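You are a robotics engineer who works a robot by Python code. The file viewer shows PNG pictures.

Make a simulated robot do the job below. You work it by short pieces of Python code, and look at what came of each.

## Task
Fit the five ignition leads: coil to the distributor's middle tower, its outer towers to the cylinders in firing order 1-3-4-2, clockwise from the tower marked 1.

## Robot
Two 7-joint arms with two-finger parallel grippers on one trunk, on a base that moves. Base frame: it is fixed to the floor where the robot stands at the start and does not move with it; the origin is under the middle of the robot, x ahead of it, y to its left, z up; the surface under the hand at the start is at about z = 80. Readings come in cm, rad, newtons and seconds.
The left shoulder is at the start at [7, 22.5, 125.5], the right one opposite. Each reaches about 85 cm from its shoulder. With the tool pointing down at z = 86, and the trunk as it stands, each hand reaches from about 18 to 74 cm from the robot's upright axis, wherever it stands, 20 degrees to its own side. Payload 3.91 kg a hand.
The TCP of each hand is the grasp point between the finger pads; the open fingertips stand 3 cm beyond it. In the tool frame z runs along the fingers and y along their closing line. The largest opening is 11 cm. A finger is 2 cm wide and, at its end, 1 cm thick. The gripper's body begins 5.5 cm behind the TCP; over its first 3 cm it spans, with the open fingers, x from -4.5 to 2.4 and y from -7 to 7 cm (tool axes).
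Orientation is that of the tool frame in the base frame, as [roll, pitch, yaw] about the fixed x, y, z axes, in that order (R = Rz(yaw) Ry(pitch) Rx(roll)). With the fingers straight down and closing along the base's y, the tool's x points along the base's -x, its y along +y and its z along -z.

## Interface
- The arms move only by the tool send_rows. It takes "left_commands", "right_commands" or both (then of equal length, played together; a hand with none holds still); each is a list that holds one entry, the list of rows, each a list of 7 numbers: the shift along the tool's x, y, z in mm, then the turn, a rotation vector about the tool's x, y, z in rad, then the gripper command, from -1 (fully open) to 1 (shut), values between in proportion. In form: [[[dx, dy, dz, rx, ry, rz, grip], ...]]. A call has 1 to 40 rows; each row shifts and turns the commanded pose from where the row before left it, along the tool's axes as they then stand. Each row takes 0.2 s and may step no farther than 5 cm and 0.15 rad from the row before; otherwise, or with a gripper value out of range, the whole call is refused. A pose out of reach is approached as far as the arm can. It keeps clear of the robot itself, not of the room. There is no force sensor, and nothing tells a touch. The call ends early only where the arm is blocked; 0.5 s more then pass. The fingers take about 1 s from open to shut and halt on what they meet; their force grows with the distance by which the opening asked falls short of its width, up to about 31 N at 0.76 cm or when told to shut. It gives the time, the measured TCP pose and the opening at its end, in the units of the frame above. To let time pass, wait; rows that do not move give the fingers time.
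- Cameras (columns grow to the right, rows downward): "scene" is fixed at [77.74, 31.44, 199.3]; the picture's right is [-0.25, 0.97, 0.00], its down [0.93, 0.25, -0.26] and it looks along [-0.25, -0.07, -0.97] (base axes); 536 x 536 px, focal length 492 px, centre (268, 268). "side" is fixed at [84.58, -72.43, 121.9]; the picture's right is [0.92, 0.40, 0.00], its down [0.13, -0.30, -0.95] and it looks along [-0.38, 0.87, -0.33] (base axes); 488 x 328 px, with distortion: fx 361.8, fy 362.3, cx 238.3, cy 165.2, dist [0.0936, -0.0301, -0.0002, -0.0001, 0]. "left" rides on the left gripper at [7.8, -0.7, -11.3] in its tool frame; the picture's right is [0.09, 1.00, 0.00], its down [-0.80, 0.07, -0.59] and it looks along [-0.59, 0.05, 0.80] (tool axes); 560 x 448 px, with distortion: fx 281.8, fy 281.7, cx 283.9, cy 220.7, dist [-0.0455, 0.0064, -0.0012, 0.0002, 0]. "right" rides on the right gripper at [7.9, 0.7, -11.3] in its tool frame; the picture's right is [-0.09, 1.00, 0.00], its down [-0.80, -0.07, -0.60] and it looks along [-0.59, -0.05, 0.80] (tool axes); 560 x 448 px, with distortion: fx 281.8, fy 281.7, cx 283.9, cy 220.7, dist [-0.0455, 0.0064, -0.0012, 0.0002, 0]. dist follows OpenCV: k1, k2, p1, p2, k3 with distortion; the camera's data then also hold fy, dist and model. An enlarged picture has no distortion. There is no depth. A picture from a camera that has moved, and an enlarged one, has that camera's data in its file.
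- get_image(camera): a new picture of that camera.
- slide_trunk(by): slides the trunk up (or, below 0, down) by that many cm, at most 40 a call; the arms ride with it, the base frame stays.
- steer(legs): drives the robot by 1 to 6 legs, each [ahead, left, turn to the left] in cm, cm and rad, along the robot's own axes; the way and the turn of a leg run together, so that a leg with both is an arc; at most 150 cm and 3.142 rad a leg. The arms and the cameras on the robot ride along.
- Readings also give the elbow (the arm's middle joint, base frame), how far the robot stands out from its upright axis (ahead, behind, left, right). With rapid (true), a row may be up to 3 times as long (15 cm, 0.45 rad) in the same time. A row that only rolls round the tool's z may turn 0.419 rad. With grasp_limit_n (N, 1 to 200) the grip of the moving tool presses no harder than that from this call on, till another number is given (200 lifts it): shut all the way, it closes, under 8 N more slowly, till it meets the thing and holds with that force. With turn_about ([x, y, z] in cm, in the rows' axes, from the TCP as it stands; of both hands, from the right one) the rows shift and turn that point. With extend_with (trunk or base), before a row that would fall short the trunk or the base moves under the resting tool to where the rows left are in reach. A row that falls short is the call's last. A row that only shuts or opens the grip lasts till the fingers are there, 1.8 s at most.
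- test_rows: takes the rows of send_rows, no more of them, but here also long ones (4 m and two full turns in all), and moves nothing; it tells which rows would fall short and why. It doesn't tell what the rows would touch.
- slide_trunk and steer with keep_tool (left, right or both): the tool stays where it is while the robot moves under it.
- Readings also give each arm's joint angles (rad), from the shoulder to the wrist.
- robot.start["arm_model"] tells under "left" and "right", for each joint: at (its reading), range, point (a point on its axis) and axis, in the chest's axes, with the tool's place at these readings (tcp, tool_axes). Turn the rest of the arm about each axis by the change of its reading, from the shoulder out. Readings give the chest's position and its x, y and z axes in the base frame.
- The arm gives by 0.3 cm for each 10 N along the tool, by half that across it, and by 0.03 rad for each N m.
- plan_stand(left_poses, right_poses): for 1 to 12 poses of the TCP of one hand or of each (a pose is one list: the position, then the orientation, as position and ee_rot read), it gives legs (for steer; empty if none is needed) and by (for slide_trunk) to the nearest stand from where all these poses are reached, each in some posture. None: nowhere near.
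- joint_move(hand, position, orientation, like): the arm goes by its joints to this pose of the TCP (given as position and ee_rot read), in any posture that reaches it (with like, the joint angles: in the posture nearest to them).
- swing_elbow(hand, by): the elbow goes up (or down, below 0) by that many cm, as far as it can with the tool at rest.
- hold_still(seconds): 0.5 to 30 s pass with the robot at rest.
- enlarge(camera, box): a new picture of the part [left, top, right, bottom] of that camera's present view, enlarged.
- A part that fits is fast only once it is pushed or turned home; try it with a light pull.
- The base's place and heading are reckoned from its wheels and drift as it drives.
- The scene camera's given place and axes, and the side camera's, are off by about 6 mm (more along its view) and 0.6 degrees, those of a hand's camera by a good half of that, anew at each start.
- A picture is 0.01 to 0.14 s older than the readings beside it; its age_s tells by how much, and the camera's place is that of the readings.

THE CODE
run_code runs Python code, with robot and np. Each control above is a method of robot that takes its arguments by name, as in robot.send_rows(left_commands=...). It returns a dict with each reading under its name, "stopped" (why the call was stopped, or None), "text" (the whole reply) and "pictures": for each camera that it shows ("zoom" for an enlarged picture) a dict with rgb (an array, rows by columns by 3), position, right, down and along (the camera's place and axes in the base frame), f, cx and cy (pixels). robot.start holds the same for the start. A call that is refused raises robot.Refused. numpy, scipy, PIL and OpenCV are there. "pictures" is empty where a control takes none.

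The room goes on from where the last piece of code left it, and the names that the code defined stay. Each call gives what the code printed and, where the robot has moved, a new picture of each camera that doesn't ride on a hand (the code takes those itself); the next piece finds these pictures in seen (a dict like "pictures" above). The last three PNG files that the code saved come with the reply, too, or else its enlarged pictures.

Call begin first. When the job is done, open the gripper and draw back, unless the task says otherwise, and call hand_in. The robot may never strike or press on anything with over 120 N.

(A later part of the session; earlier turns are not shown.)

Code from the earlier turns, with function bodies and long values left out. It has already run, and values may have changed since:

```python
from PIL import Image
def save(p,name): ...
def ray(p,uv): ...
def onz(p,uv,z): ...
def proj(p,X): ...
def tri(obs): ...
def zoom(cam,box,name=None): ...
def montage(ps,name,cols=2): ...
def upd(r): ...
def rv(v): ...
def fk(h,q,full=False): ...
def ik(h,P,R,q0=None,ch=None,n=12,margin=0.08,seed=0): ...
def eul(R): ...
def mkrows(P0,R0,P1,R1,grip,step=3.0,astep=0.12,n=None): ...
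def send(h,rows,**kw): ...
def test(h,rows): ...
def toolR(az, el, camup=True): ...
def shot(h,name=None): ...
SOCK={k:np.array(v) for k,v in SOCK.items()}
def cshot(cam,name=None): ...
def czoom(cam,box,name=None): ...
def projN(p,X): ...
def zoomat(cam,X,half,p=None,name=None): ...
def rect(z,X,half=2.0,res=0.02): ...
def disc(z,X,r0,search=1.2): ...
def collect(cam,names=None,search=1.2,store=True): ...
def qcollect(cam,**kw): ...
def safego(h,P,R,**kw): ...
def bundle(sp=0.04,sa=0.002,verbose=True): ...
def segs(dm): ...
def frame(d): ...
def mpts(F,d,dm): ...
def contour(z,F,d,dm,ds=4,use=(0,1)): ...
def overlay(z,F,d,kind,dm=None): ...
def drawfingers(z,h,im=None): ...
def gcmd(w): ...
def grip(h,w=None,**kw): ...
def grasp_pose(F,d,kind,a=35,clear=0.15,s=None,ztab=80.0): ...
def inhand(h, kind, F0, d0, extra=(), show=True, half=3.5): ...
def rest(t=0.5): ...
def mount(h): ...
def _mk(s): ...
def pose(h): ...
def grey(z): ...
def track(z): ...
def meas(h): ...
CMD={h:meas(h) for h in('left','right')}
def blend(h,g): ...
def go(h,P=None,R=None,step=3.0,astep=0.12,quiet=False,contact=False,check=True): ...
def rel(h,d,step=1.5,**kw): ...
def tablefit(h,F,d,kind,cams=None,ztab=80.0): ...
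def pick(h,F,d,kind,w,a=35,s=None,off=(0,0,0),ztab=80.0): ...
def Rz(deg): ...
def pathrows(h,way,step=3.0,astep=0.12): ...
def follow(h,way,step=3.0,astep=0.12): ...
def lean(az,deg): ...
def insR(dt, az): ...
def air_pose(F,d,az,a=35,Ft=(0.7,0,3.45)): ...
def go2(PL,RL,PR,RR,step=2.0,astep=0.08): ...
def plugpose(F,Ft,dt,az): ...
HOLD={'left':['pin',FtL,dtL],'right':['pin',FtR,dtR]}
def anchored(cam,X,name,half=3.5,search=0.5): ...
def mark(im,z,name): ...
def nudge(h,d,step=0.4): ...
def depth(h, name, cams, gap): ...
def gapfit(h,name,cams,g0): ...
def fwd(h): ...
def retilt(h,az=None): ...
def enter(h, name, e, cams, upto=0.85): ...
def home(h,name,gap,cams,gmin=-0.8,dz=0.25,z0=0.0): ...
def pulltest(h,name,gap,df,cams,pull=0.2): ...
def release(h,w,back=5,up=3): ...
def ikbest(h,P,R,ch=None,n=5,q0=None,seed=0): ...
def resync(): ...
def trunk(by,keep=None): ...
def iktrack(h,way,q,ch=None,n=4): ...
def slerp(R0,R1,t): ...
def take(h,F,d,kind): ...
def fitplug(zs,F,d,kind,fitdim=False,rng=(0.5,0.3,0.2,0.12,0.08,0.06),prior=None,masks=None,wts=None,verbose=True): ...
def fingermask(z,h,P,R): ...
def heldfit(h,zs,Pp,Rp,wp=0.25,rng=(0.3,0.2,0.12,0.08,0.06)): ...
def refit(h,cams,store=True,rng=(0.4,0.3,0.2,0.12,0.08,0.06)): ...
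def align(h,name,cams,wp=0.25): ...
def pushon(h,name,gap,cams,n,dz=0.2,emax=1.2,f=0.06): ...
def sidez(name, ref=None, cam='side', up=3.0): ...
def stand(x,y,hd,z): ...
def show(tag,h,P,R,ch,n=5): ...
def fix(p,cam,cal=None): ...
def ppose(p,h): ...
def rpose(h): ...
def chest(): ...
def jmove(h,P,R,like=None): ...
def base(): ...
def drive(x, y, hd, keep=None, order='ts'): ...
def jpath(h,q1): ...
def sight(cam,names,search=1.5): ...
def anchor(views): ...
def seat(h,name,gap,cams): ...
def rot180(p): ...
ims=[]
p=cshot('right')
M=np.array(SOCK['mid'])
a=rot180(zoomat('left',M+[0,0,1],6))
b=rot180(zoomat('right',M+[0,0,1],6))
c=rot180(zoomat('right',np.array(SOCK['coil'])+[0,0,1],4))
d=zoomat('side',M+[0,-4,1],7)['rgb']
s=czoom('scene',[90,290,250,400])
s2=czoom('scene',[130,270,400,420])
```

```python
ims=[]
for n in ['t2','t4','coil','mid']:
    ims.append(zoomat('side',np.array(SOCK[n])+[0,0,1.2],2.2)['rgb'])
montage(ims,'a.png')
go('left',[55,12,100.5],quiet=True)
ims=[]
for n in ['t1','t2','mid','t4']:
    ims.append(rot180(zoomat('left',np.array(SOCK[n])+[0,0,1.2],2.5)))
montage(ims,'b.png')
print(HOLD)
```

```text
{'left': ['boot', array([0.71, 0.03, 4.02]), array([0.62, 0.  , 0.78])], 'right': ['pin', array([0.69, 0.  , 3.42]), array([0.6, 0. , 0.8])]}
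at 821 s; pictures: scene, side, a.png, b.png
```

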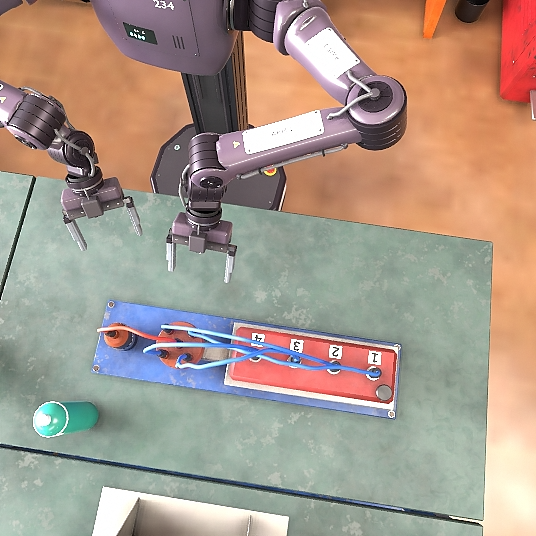

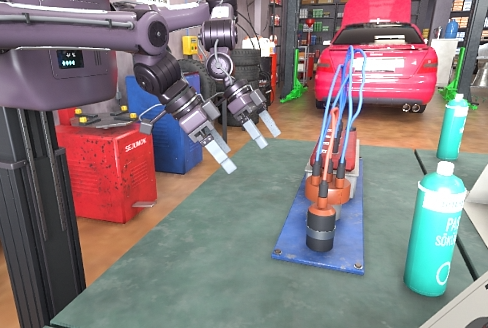

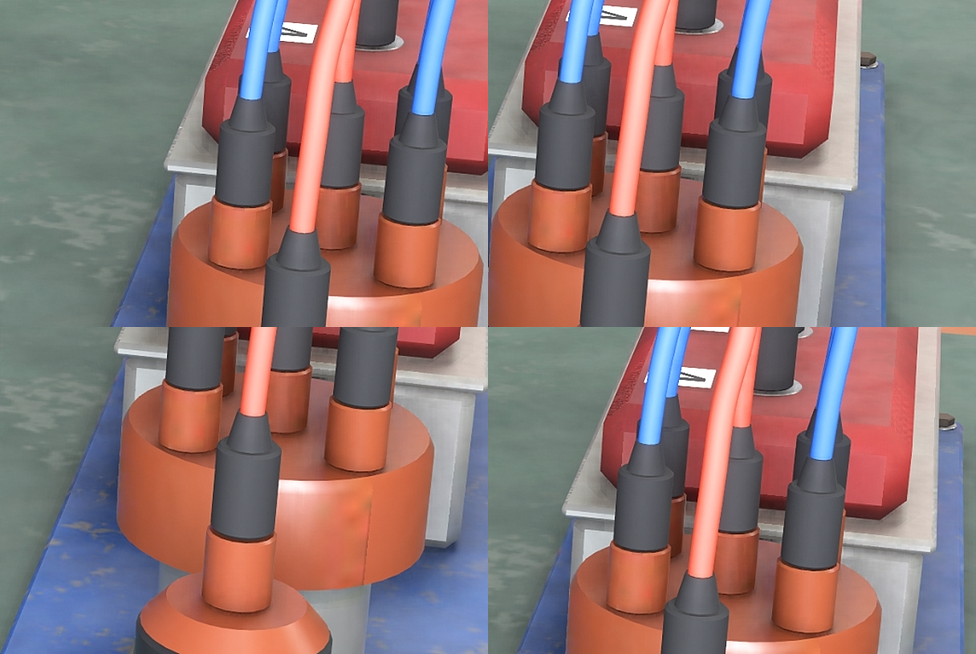

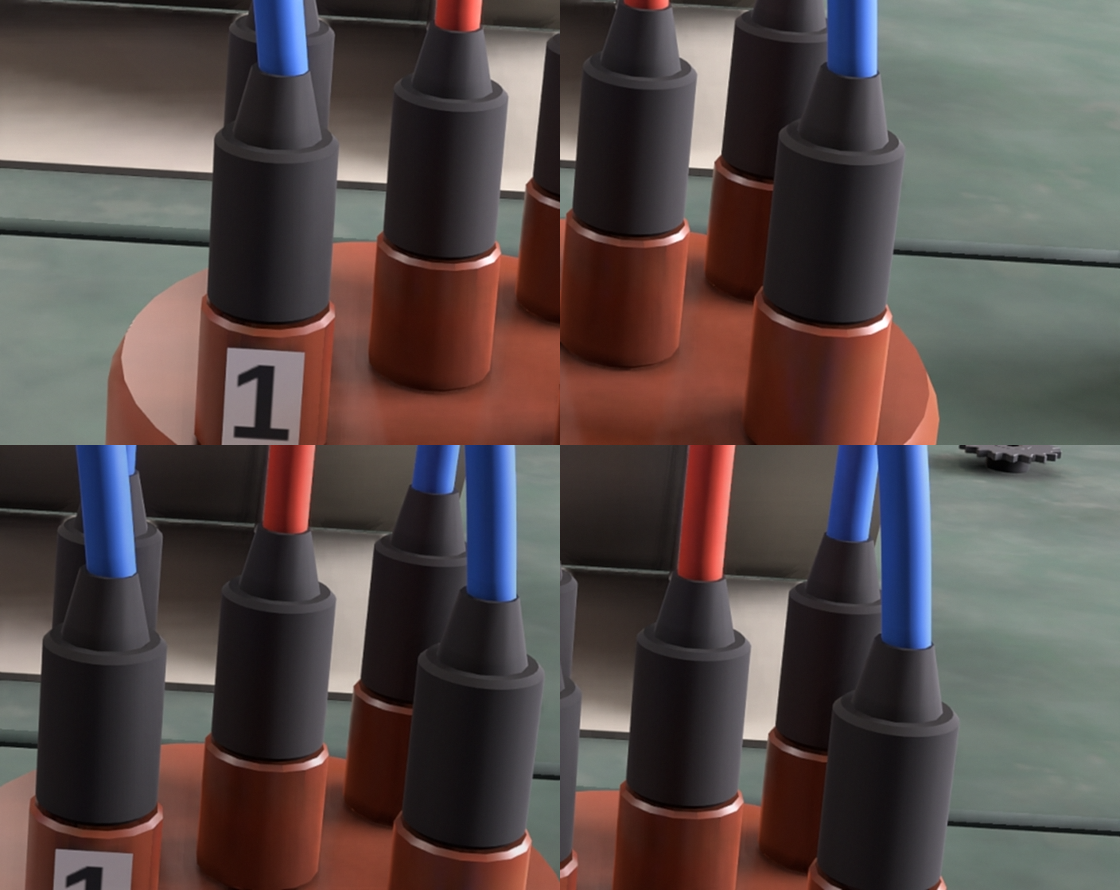

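```python
go('left',[54,19,101],quiet=True)
a=rot180(zoomat('left',np.array(SOCK['t3'])+[0,-1,1.2],4))
go('left',[46,32,105],quiet=True)
go('right',[47,-14,105],quiet=True)
robot.hold_still(seconds=8)
b=czoom('side',[270,30,400,260])['rgb']
c=czoom('scene',[90,270,410,430])['rgb']
s0=robot.start['pictures']['scene']['rgb']
montage([a,b,c,s0],'a.png')
```

```text
at 835 s; pictures: scene, side, a.png
```

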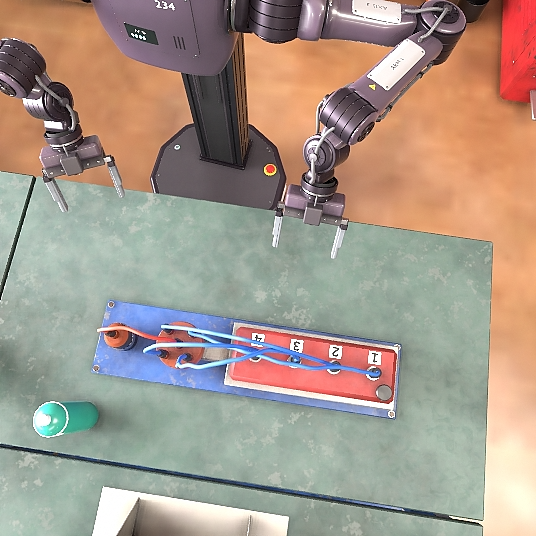

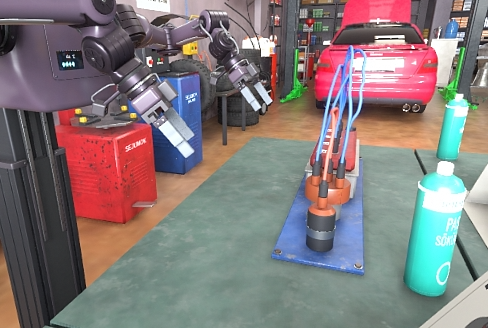

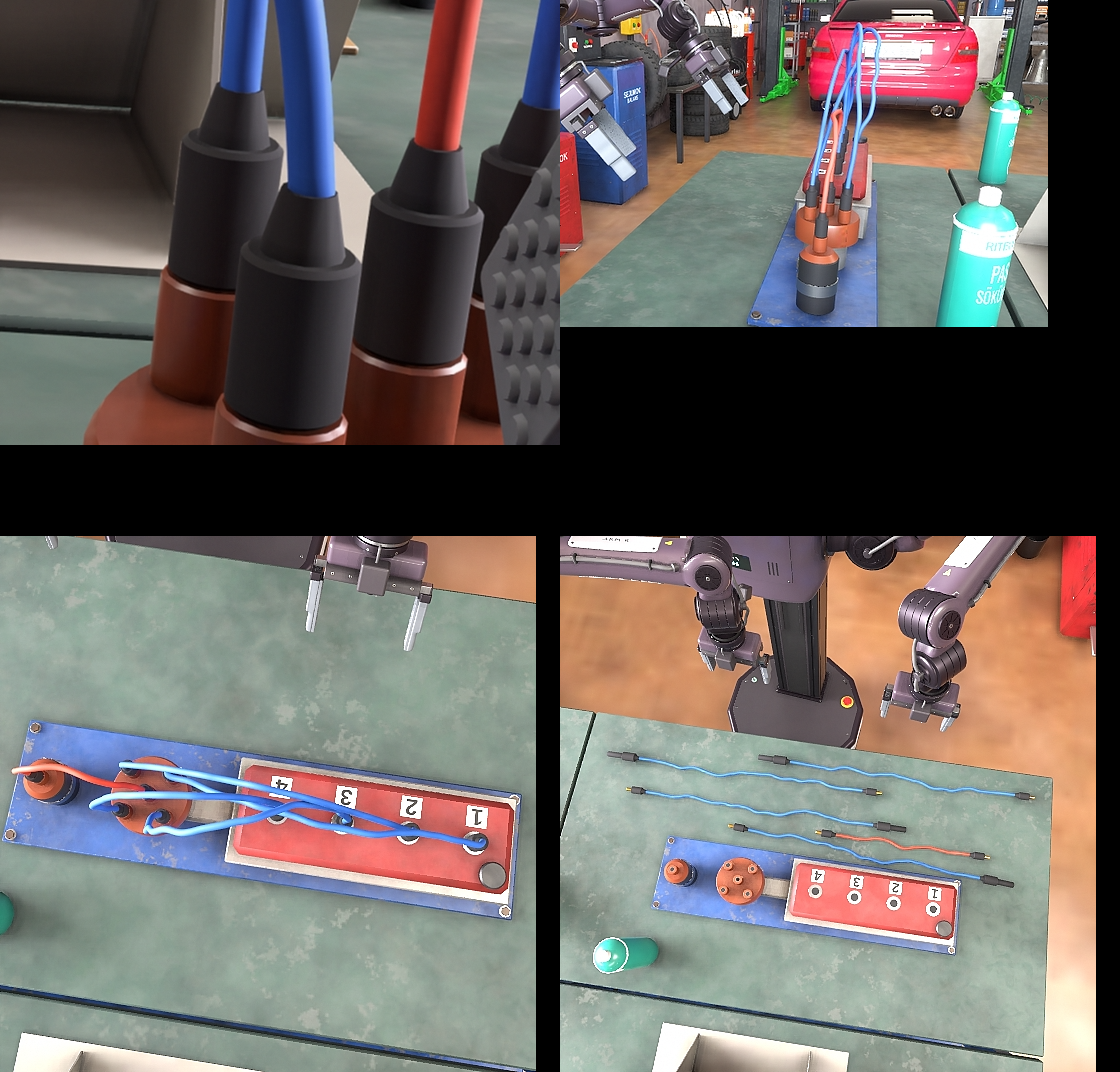

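Request:
hand_in()

```text
Handed in.
```

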